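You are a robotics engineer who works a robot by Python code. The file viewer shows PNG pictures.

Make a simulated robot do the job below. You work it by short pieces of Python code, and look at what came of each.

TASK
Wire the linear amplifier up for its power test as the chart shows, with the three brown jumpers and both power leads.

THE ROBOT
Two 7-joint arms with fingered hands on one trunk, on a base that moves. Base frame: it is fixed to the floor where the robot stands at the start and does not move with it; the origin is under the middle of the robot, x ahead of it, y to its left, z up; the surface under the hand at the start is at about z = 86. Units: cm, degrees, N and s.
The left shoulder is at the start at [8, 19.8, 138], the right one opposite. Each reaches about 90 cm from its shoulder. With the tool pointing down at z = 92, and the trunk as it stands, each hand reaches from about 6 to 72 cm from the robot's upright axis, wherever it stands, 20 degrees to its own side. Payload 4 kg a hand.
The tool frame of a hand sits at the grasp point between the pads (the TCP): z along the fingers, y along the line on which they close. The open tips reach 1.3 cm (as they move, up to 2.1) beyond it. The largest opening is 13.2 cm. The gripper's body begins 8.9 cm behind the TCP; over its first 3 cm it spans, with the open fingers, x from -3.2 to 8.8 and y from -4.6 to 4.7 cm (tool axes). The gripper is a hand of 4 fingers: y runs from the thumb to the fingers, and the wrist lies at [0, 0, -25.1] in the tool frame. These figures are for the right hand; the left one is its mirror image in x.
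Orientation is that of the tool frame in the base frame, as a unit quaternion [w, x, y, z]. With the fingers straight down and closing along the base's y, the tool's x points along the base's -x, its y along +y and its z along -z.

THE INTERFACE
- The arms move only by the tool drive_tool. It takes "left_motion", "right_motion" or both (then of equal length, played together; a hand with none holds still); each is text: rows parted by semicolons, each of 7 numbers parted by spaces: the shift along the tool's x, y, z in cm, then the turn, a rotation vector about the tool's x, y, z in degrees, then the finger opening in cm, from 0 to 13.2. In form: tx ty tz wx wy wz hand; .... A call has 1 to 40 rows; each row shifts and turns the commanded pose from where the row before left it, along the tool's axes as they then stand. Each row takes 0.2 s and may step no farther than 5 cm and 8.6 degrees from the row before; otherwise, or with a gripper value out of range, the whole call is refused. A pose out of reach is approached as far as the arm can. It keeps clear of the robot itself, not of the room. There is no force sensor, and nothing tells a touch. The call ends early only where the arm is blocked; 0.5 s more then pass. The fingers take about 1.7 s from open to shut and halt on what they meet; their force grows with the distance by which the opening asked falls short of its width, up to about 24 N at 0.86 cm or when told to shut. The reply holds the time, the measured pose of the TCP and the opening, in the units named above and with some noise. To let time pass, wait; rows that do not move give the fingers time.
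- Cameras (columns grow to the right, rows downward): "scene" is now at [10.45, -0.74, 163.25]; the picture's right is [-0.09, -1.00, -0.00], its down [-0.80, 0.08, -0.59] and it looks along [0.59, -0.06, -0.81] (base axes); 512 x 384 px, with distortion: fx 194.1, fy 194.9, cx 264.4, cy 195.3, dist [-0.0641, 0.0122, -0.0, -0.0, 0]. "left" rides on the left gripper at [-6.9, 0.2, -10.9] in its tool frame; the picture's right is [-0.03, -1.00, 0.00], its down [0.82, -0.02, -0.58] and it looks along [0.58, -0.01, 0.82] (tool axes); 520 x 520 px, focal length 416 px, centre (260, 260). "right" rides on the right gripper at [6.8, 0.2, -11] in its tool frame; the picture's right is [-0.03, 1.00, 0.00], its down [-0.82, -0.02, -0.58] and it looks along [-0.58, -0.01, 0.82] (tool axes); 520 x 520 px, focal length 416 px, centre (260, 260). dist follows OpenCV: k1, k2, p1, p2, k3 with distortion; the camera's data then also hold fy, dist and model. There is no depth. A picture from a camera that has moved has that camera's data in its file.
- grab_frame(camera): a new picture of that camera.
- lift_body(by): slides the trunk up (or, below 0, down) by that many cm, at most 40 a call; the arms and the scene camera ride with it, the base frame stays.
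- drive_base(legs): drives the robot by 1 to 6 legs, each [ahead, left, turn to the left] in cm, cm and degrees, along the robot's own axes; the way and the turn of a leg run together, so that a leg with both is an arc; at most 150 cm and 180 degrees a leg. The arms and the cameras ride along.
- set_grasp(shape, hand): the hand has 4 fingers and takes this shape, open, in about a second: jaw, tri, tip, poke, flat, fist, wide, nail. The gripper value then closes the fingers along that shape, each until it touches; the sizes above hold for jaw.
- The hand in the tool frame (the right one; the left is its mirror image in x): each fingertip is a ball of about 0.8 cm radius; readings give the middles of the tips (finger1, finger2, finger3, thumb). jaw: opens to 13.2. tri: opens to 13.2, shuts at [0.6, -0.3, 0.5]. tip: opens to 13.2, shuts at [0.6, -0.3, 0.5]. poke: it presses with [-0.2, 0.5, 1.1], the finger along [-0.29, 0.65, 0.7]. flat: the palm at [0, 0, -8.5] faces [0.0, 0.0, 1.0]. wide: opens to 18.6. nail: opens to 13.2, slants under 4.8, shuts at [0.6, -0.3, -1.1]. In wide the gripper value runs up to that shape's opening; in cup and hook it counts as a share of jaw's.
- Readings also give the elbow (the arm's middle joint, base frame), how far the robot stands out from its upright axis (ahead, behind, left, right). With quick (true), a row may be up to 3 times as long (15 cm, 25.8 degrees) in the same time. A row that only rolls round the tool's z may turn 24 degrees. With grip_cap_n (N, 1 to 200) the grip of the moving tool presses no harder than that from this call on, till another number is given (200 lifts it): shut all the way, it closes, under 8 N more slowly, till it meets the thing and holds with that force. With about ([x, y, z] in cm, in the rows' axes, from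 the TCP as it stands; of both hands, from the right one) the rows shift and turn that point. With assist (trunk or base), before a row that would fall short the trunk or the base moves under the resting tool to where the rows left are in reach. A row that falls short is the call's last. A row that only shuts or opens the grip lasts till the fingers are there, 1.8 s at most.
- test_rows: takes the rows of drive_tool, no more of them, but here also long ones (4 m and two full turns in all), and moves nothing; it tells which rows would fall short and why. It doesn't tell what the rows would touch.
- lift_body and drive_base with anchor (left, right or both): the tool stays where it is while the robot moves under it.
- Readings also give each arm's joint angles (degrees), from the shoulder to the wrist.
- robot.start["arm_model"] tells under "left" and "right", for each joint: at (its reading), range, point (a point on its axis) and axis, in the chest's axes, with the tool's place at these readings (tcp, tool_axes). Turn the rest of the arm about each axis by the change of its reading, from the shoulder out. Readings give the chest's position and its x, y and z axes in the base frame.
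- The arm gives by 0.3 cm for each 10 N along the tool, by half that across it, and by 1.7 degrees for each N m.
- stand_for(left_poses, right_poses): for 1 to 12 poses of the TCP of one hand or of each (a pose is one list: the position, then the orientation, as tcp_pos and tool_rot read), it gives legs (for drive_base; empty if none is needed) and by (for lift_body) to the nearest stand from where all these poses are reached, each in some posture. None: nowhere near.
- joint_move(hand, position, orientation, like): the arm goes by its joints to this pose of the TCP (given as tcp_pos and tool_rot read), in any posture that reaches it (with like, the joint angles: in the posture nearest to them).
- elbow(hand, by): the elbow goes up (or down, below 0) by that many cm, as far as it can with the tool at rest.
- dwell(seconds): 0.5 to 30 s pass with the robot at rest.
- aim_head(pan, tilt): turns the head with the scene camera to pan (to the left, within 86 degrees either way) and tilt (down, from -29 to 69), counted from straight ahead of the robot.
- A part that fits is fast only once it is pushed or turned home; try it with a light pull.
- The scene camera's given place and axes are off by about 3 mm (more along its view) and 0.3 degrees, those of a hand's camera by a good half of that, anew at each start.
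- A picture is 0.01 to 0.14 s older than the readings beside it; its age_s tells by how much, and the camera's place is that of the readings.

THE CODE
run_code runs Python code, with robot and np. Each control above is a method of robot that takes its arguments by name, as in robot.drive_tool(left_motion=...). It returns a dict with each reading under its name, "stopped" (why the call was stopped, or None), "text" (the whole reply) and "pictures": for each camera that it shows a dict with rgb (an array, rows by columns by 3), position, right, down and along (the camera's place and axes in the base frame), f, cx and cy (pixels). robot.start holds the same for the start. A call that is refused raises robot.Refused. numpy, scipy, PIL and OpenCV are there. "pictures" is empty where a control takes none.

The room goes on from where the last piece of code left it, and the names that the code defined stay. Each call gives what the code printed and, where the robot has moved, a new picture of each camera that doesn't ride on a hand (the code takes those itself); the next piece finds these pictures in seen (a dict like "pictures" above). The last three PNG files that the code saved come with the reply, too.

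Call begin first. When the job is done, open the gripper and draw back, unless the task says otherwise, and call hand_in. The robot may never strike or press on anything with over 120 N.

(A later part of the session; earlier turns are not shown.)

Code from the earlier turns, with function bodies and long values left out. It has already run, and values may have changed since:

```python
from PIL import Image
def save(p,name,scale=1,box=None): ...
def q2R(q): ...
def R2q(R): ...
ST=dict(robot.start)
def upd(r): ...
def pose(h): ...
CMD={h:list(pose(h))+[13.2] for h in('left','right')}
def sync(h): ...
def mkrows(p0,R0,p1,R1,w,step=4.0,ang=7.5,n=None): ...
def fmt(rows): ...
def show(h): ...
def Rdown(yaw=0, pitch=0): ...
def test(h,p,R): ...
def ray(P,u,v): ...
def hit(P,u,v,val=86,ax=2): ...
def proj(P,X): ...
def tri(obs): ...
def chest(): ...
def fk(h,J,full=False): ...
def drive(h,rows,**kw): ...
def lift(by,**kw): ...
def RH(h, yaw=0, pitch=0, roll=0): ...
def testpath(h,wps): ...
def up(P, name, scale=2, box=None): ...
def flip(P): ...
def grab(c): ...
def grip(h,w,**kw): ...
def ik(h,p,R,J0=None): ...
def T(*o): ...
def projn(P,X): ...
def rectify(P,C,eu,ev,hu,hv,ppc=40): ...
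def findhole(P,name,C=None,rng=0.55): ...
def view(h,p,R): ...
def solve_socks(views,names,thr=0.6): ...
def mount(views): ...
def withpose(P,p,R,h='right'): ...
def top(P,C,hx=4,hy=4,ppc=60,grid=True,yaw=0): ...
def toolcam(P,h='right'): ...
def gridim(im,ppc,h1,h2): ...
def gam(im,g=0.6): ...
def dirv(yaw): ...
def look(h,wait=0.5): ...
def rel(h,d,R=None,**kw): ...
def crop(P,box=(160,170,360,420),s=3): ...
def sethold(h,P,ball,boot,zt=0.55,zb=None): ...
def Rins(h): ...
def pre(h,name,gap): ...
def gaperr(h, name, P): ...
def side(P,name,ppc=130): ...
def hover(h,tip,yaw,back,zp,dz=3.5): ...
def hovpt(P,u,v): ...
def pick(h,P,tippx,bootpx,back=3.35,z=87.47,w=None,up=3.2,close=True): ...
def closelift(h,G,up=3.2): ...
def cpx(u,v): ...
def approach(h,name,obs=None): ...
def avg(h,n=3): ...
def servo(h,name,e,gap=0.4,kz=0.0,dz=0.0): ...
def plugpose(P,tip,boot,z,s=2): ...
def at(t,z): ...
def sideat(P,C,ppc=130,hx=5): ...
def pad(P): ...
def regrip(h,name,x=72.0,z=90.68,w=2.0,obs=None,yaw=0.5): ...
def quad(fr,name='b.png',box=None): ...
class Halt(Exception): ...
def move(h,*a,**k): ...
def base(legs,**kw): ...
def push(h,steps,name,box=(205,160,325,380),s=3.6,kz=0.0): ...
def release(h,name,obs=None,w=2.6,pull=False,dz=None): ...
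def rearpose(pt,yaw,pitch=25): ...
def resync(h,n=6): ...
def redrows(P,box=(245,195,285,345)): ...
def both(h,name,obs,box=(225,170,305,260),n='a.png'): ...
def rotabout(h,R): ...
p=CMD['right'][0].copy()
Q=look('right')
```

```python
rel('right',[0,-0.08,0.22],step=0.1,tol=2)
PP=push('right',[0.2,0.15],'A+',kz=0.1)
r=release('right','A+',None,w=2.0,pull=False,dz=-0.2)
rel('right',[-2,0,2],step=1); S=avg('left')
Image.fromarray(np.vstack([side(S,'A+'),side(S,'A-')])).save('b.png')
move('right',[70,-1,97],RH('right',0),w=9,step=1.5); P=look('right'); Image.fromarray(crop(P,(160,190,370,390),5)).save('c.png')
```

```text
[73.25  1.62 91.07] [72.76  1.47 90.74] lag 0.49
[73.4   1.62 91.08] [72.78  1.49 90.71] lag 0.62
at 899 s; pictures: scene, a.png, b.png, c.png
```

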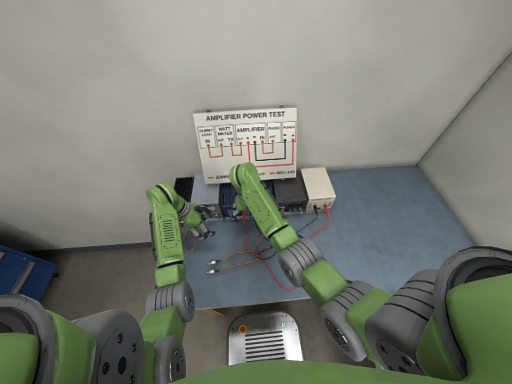

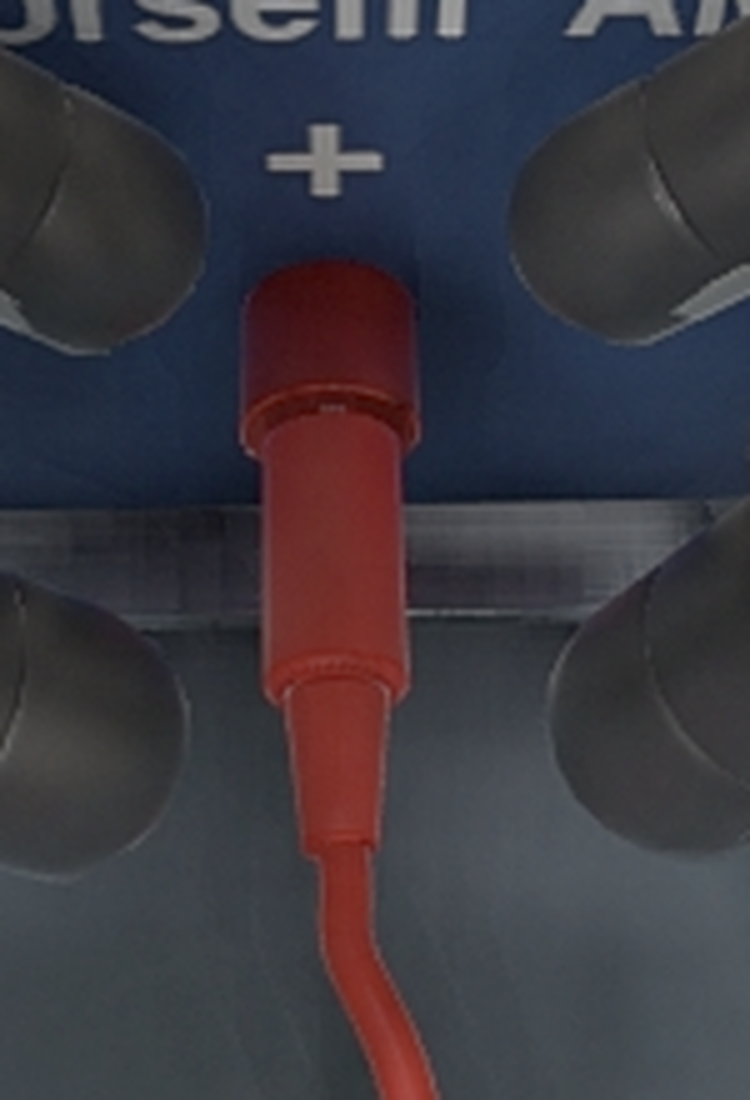

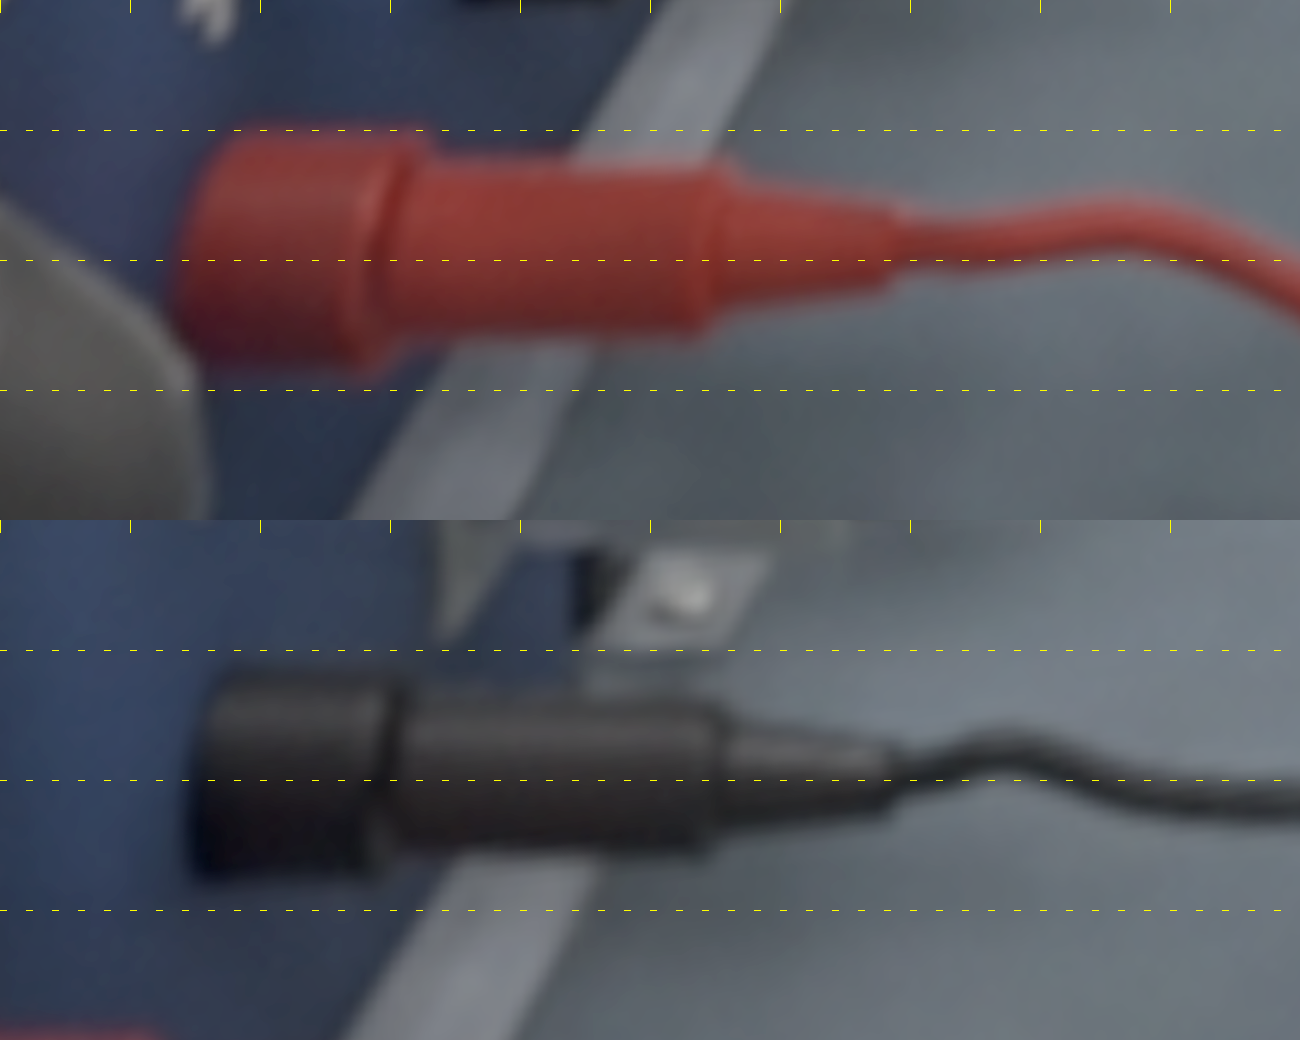

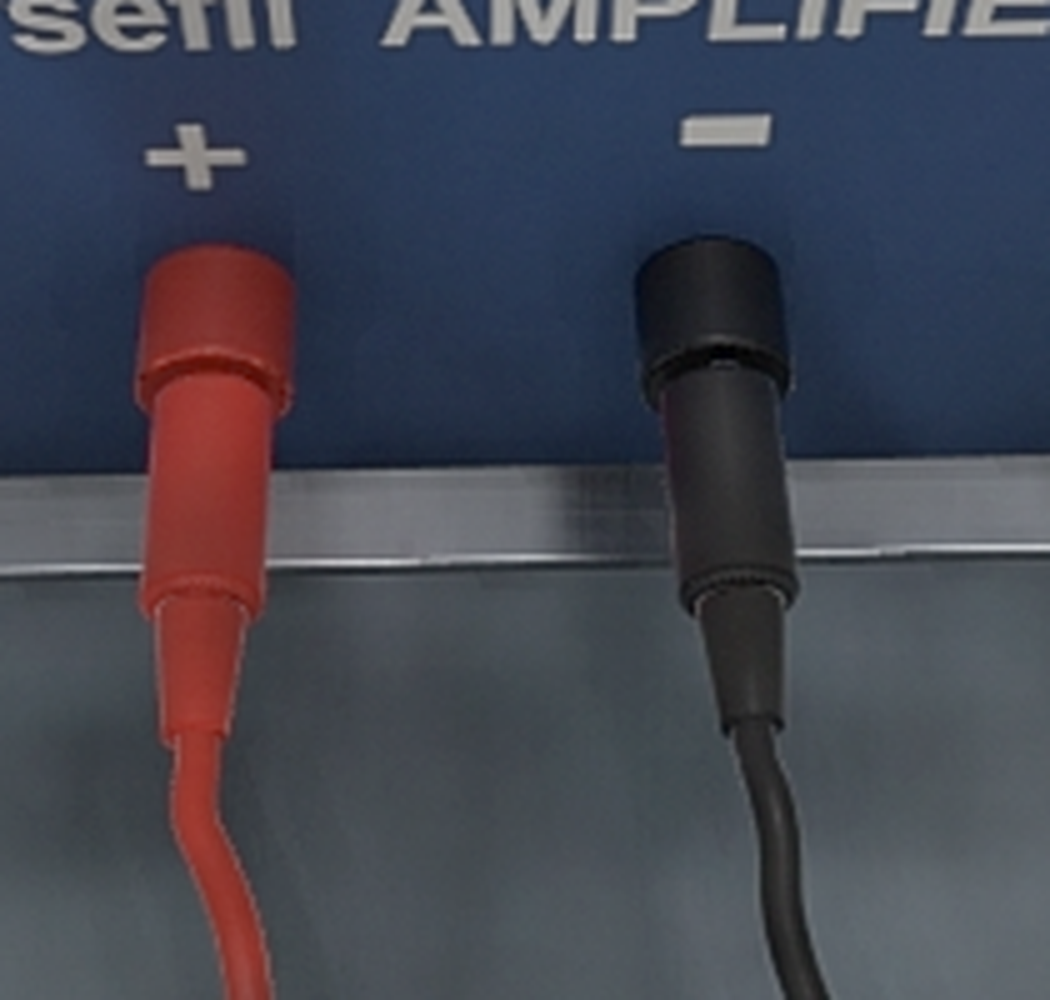

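```python
move('left',[65,26,102],RH('left',-55,12),step=2.5)
move('left',[64,38,101],RH('left',0),step=3)
move('right',[63,-2,102],RH('right',20),step=2.5)
move('right',[55,-4,104],RH('right',65,-3),w=10,step=3)
P=look('right'); save(P,'a.png',2)
```

```text
at 907 s; pictures: scene, a.png
```

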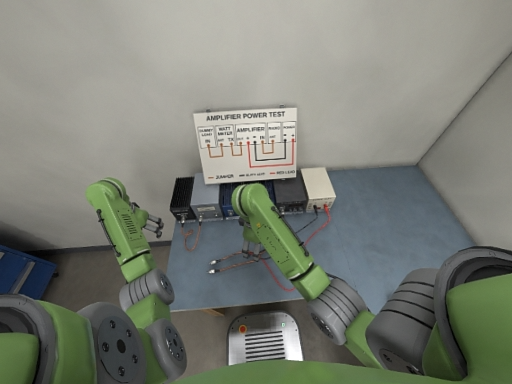

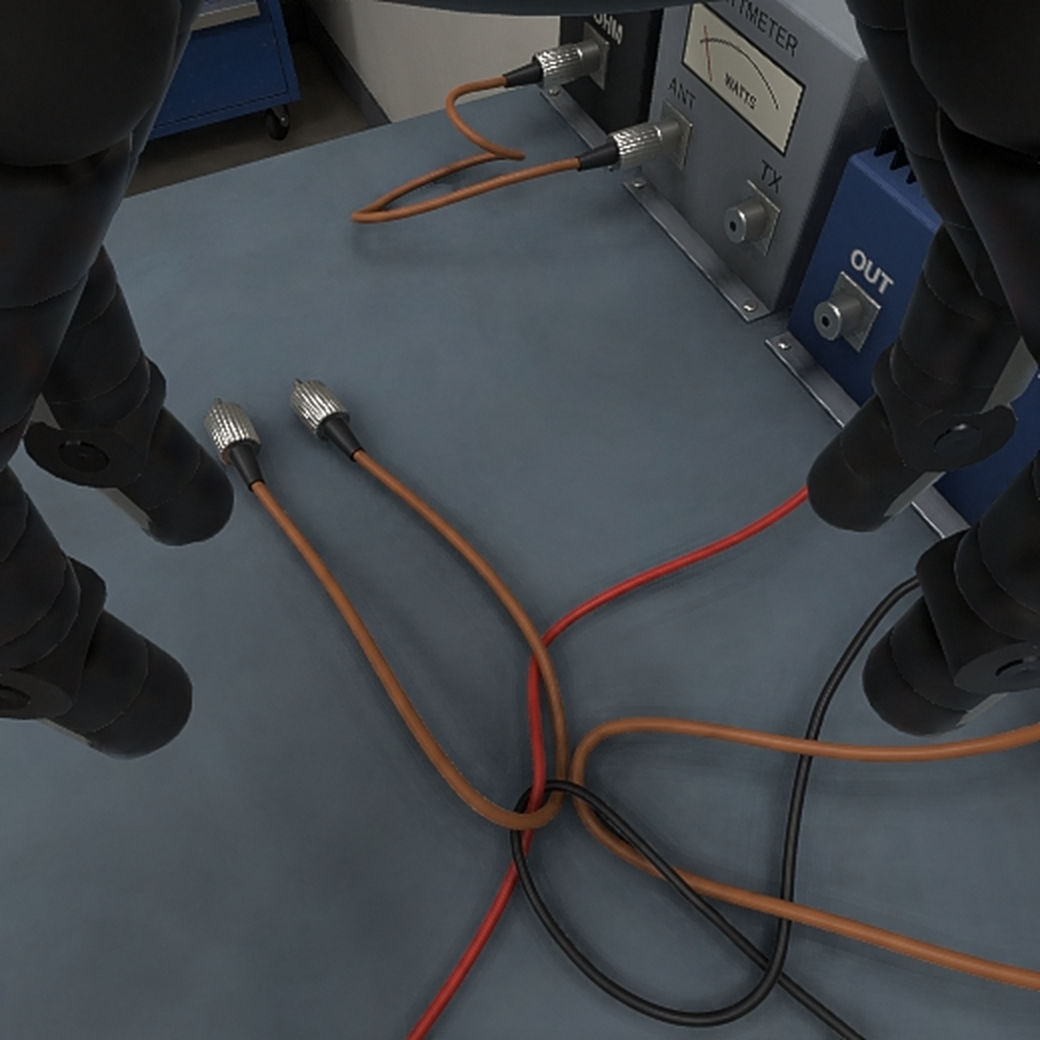

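```python
AF=plugpose(P,(296,378),(358,455),86.95)
AN=plugpose(P,(217,398),(257,485),86.95)
print(hit(P,545/2,815/2,86.6))
g=AF[0]-3.25*dirv(AF[1])
testpath('right',[([g[0],g[1],97],RH('right',AF[1])),([g[0],g[1],87.4],RH('right',AF[1])),([g[0],g[1],91],RH('right',AF[1])),([63,11,91],RH('right',55)),([68,7.5,91],RH('right',0))])
show('right')
```

```text
tip [54.66 17.59 86.95] yaw 100.4 len 5.39
tip [51.16 18.02 86.95] yaw 92.2 len 5.33
[55.96 -4.2  86.6 ]
every row is in reach
right p [ 55.04  -4.02 104.01] x [-0.42 -0.91  0.05] y [-0.91  0.42  0.  ] z [-0.02 -0.05 -1.  ] w 9.89 J [-33.0, -33.3, 86.4, 57.0, 118.4, 147.6, -2.4] t 906.6
at 907 s; pictures: scene
```

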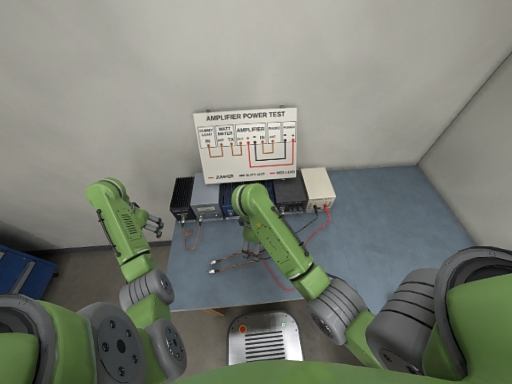

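```python
move('right',[g[0],g[1],96],RH('right',AF[1]),w=2.3,step=3)
Q=look('right'); print(Q['tcp'][0]-CMD['right'][0]); CMD['right'][0]=Q['tcp'][0].copy()
P=hover('right',AF[0],AF[1],3.25,86.95,3.5)
```

```text
[ 0.15 -0.24 -0.06]
read-cmd [-0.17  0.08  0.08] 2.33
at 910 s; pictures: scene, a.png
```

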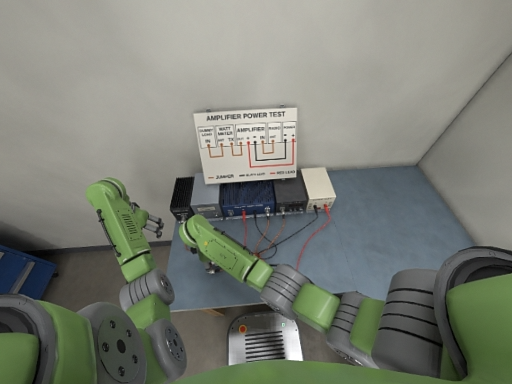

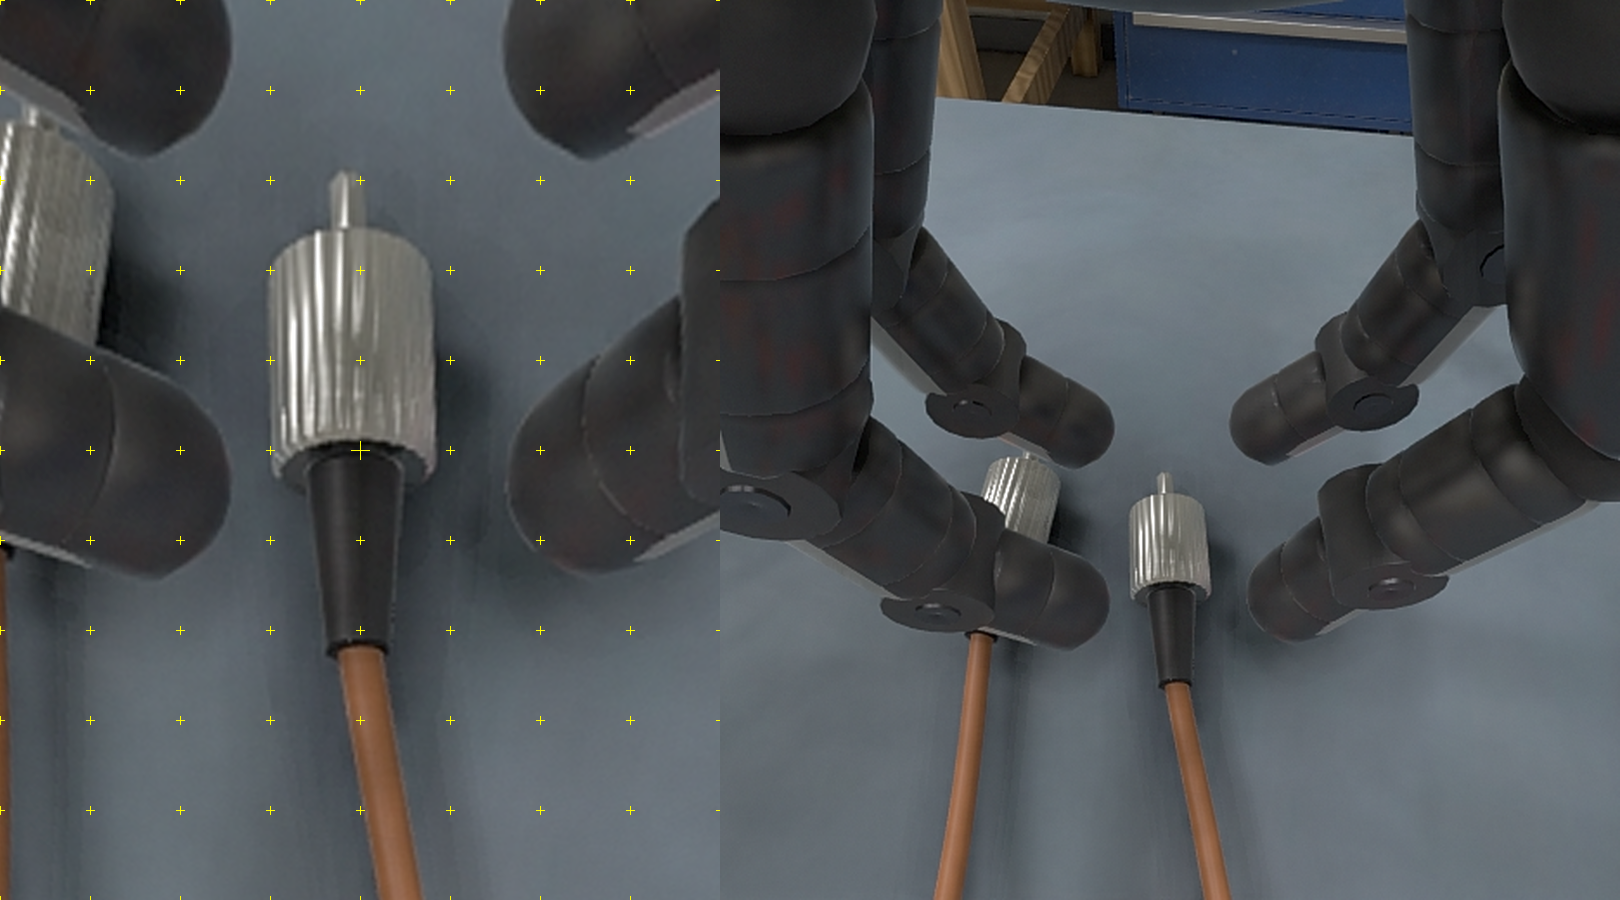

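```python
a=hovpt(P,346,171); b=hovpt(P,358,652); yaw=np.degrees(np.arctan2(a[1]-b[1],a[0]-b[0])); print(a,yaw,np.linalg.norm(a-b))
off=CMD['right'][0]-P['tcp'][0]; t=a-3.25*dirv(yaw)+off; L=dirv(yaw+90)
q=t-1.0*L
move('right',[q[0],q[1],90],RH('right',yaw),w=4.0,step=1); move('right',[q[0],q[1],88.2],step=0.5); G1=look('right')
q=t+0.0*L
move('right',[q[0],q[1],88.0],step=0.25); G2=look('right')
q=t+0.5*L
move('right',[q[0],q[1],87.75],step=0.25); G3=look('right')
Image.fromarray(np.hstack([crop(x,(120,170,400,430),2.2) for x in (G1,G2,G3)])).save('a.png'); print(G3['tcp'][0],CMD['right'][0])
```

```text
[54.48 17.66 86.95] 101.80317004713677 5.3461073873923315
[55.04 14.42 88.02] [54.83 14.3  87.75]
at 916 s; pictures: scene, a.png
```

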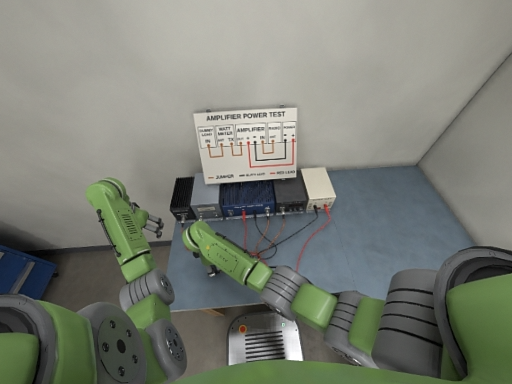

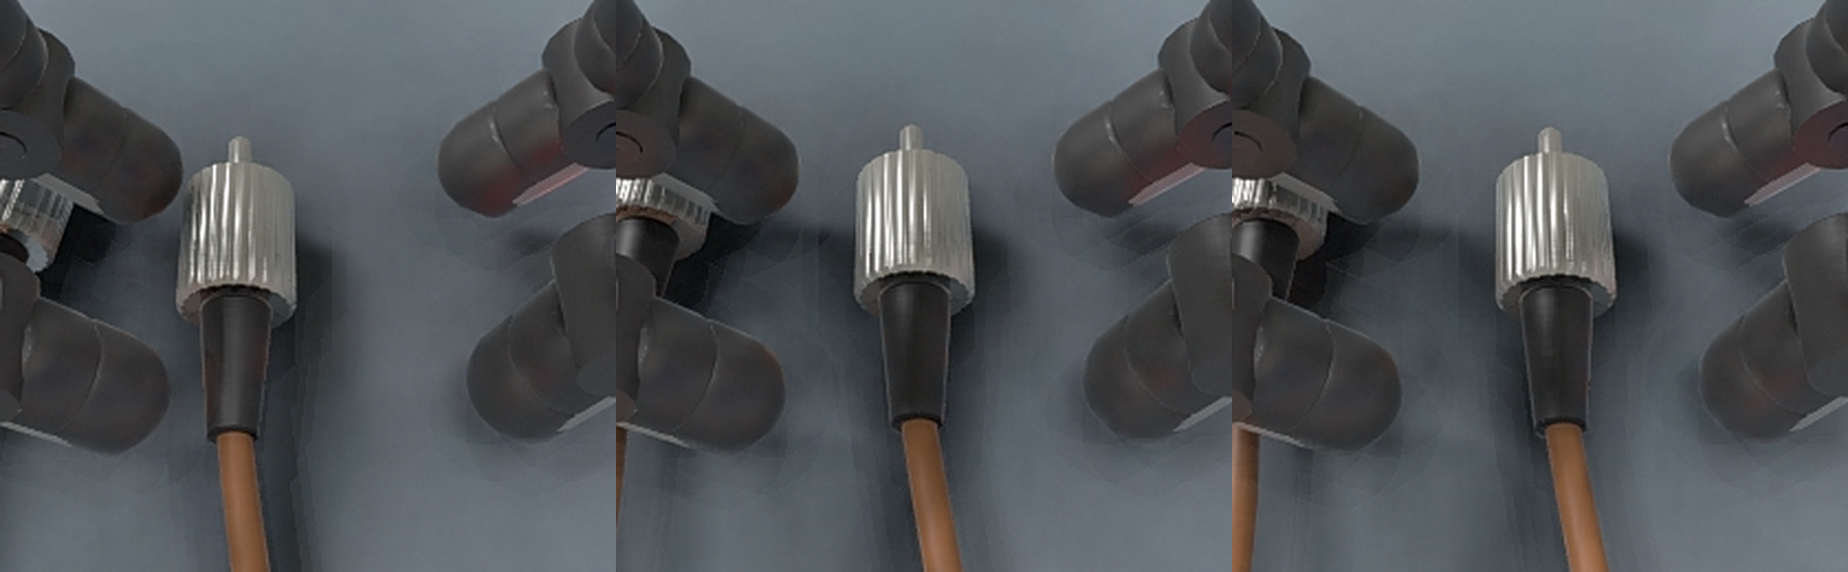

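```python
q=t-0.1*L
move('right',[q[0],q[1],88.1],w=2.5,step=0.3); grip('right',2.4)
move('right',[q[0],q[1],87.42],step=0.25); G=look('right'); pad(G); save(G,'c.png',1.5); print(G['tcp'][0],CMD['right'][0],ST['right_fingertips'])
```

```text
[55.21 14.61 87.55] [55.42 14.42 87.42] [[1.87, 2.09, 0.45], [-1.81, 2.01, 0.47], [-1.82, -2.0, 0.49], [1.79, -1.96, 0.46]]
at 920 s; pictures: scene, b.png, c.png
```

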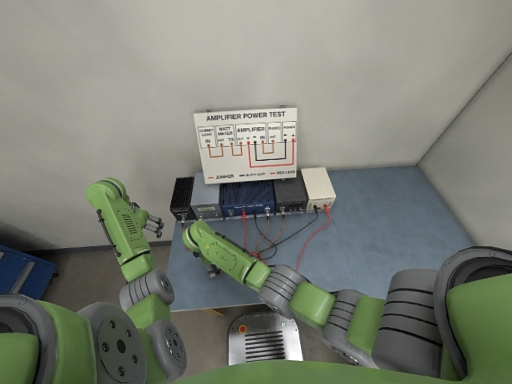

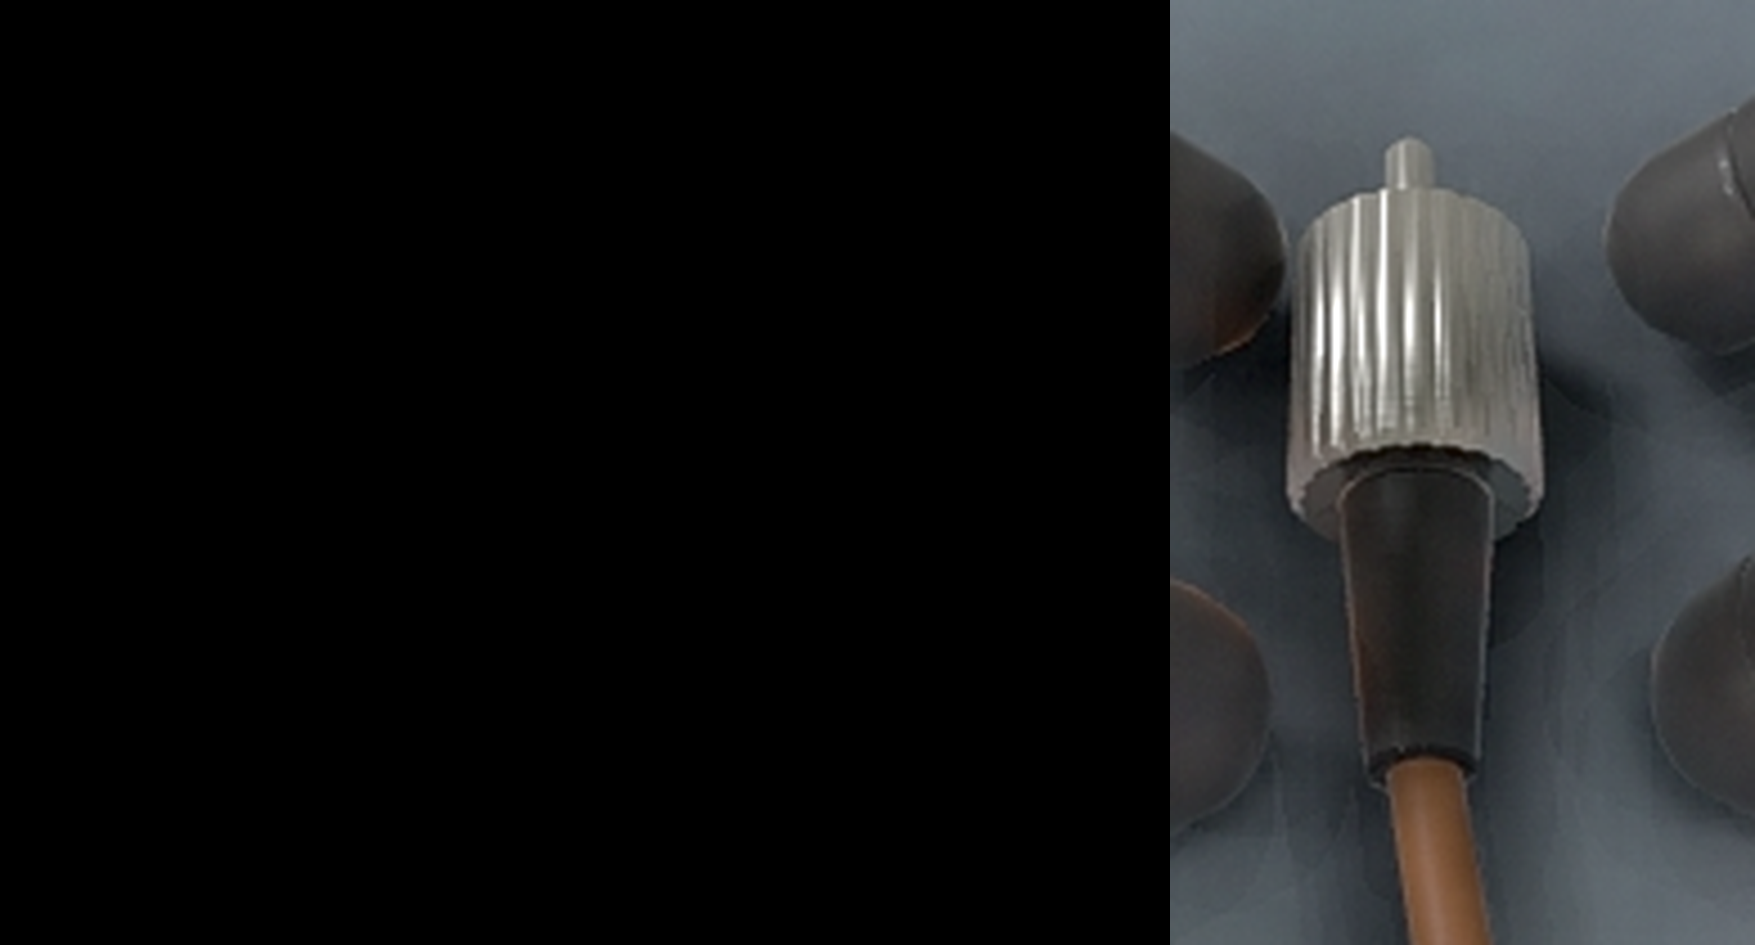

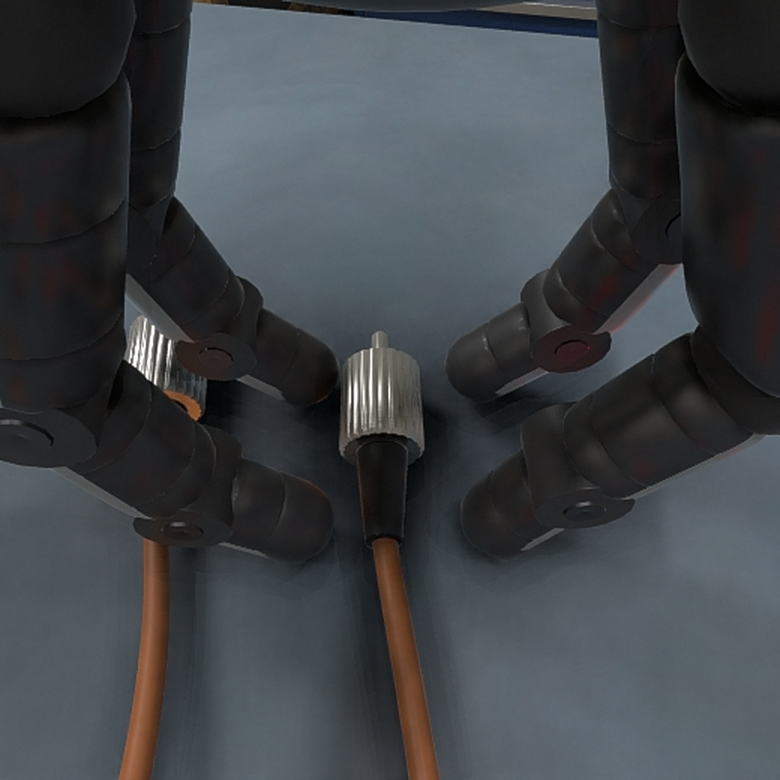

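```python
rel('right',-0.27*dirv(yaw)+0.2*L+np.array([0,0,-0.04]),step=0.2); G=look('right'); print(G['tcp'][0])
G2=closelift('right',G,3.0)
```

```text
[55.05 14.29 87.5 ]
0.75 [[1.77, 1.05, 0.44], [-1.76, 1.31, 0.34], [-1.79, -1.42, 0.45], [1.78, -0.69, 0.45]]
at 925 s; pictures: scene, a.png
```

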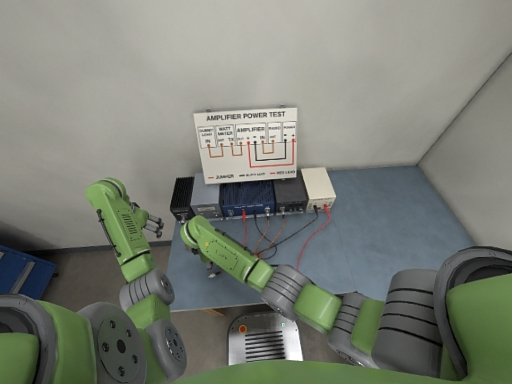

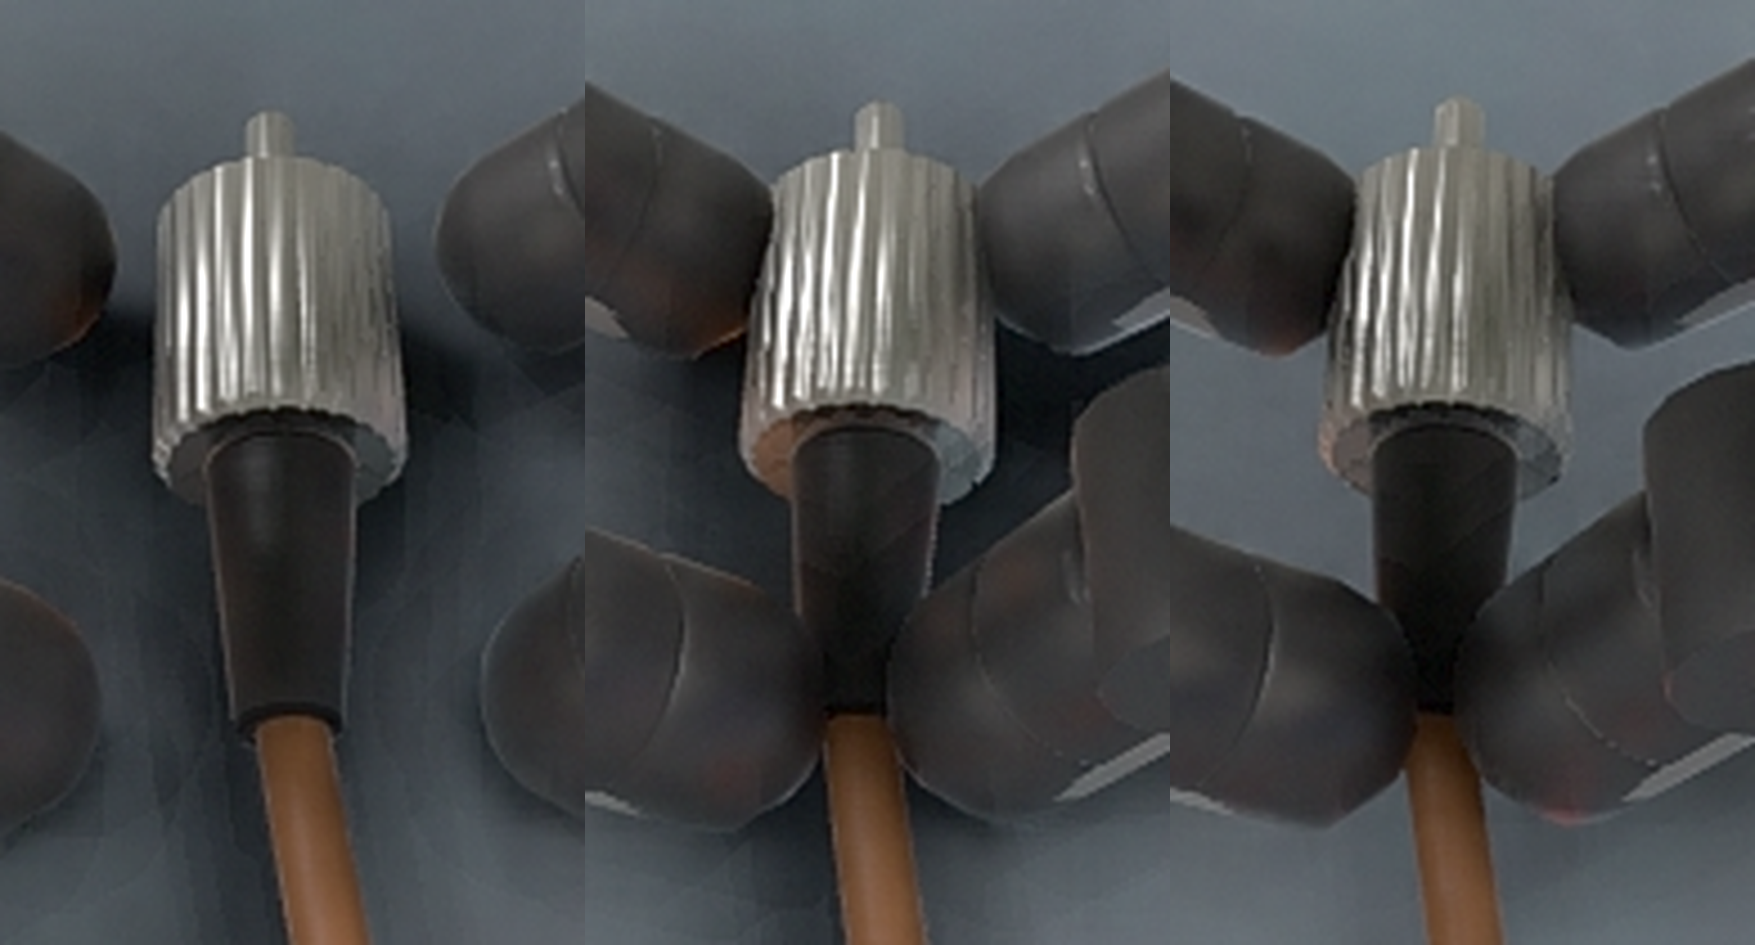

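```python
move('right',[60,13.5,91.3],RH('right',72),step=1.2,ang=6); Q1=look('right')
move('right',[64.5,11,91.3],RH('right',38),step=1.2,ang=6); Q2=look('right')
move('right',[67.8,7.8,91.2],RH('right',4),step=1.2,ang=6); Q=look('right'); pad(Q)
Image.fromarray(np.hstack([q['rgb'] for q in (Q1,Q2,Q)])).save('c.png')
move('left',[65,29,102],RH('left',-55,12),w=6.5,step=3)
move('left',[66.5,22,98],RH('left',-80,20),step=2); S=look('left'); save(S,'a.png',2); print(Q['tcp'][0]-CMD['right'][0])
```

```text
[-0.2  0.   0.1]
at 935 s; pictures: scene, b.png, c.png, a.png
```

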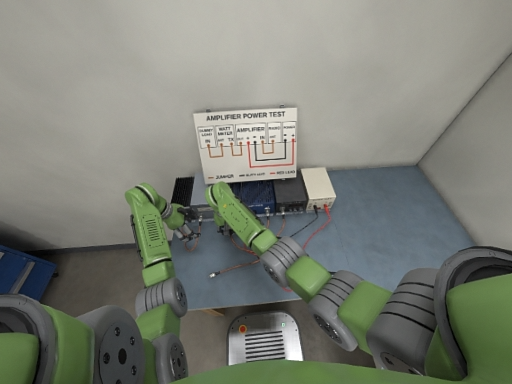

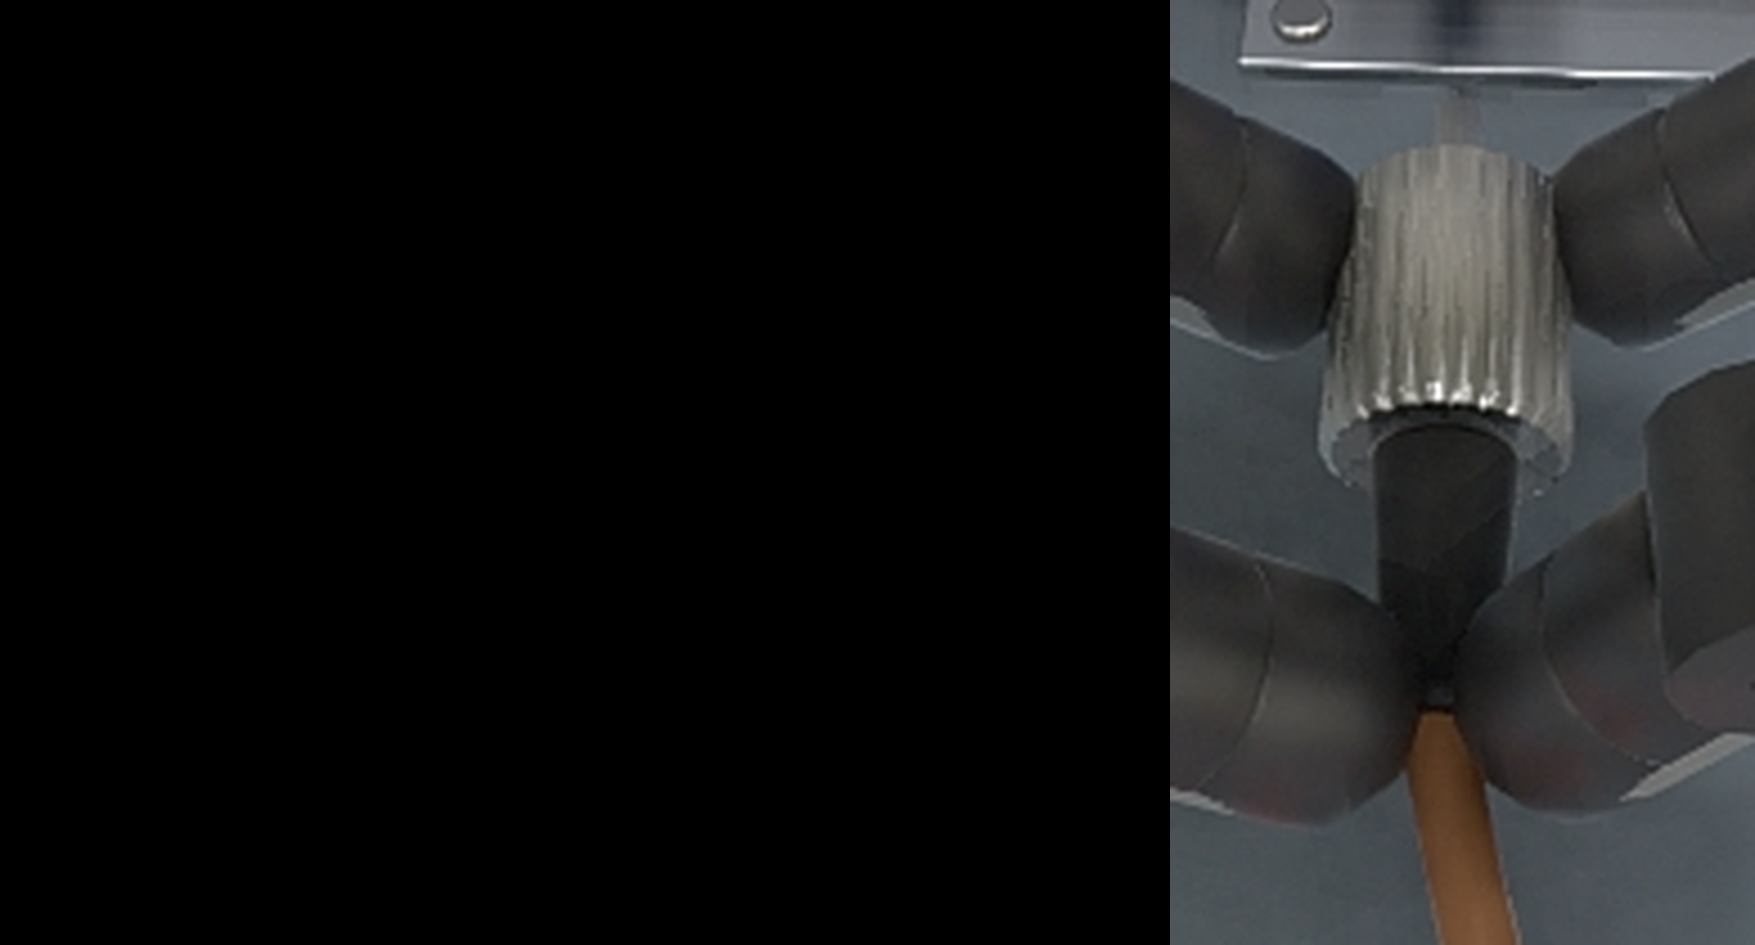

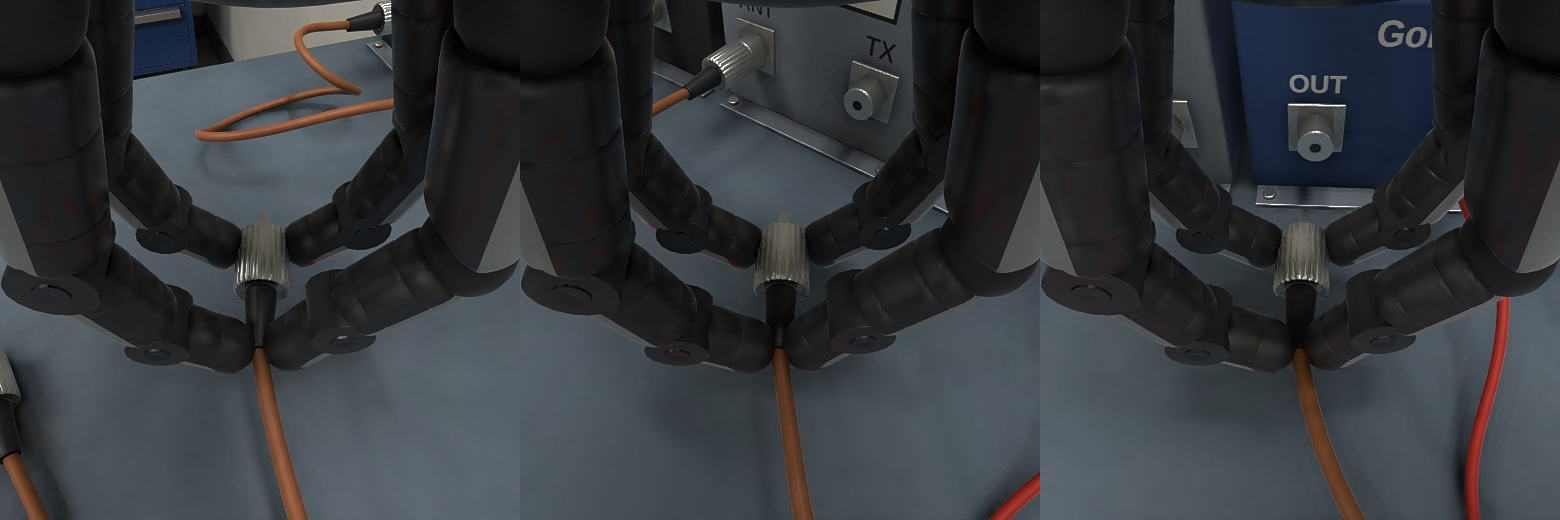

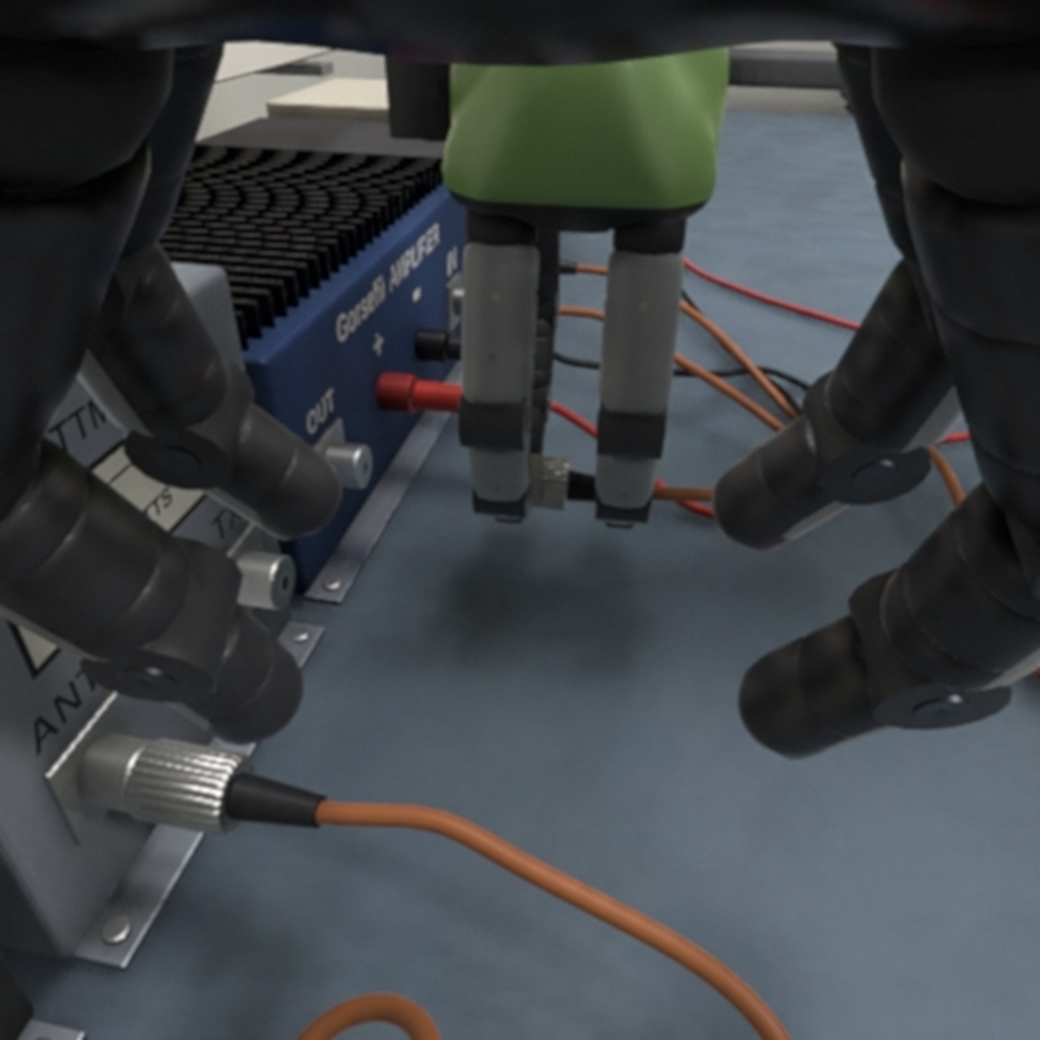

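```python
sethold('right',Q,cpx(1460,119),cpx(1436,728),0.42)
e=approach('right','OUT')
S=avg('left'); Image.fromarray(side(S,'OUT')).save('b.png')
```

```text
tip [-3.41 -0.26  0.42] dir [-1.   -0.06  0.  ] len 5.401085426451887
hole-tip [ 2.28 -0.01  0.28] score 0.87 px [266.65 163.69] | cmd [69.48  7.57 90.64] read [69.35  7.74 90.57]
hole-tip [ 1.16 -0.11  0.05] score 0.88 px [268.56 188.57] | cmd [70.68  7.56 90.64] read [70.59  7.79 90.61]
at 939 s; pictures: scene, a.png, b.png
```

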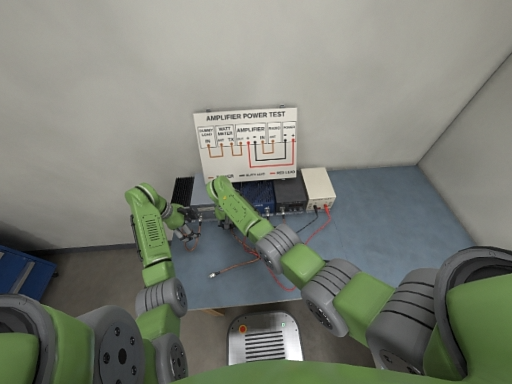

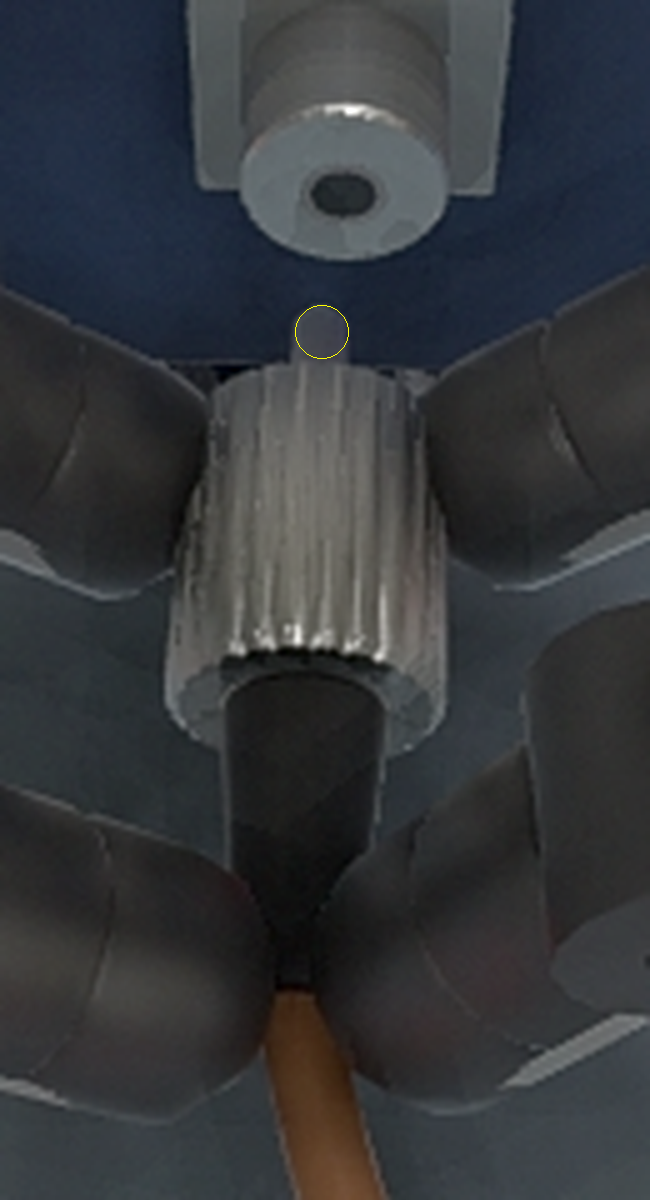

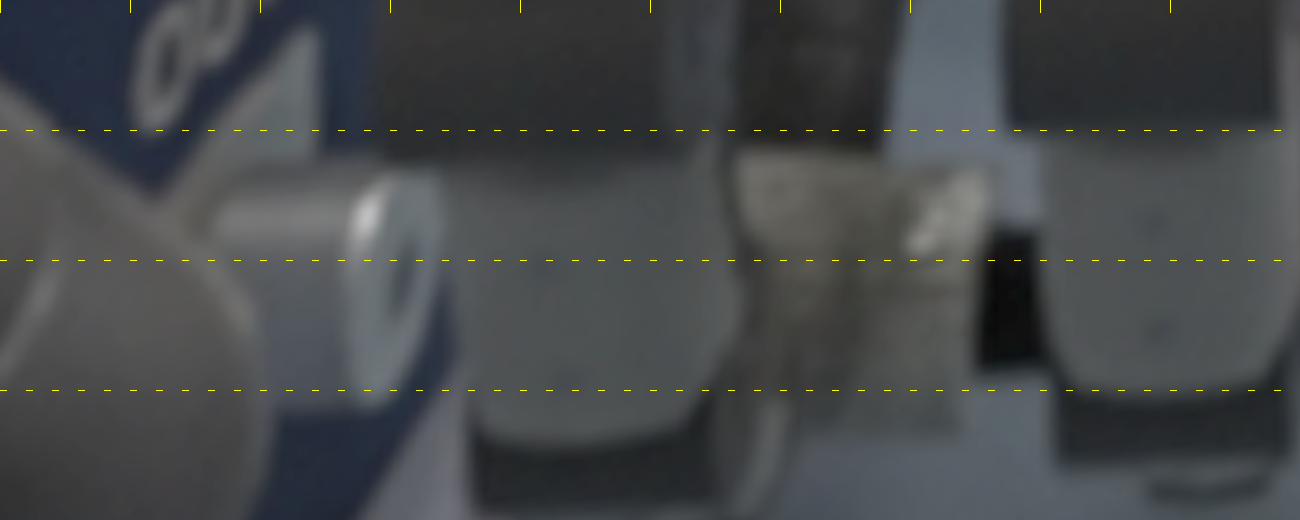

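```python
rel('right',[0.7,-0.13,0.05],step=0.35); P=both('right','OUT','left',n='b.png')
e=gaperr('right','OUT',P)
rel('right',[0.35,0.7*e[1],0.0],step=0.18); P=both('right','OUT','left',n='c.png')
```

```text
hole-tip [0.52 0.03 0.05] score 0.79 px [264.37 200.94] | cmd [71.38  7.43 90.69] read [71.37  7.57 90.55]
hole-tip [0.52 0.03 0.05] score 0.79 px [264.37 200.94] | cmd [71.38  7.43 90.69] read [71.37  7.57 90.55]
hole-tip [0.04 0.02 0.22] score 0.67 px [264.17 207.38] | cmd [71.73  7.45 90.69] read [71.5   7.52 90.83]
at 945 s; pictures: scene, b.png, c.png
```

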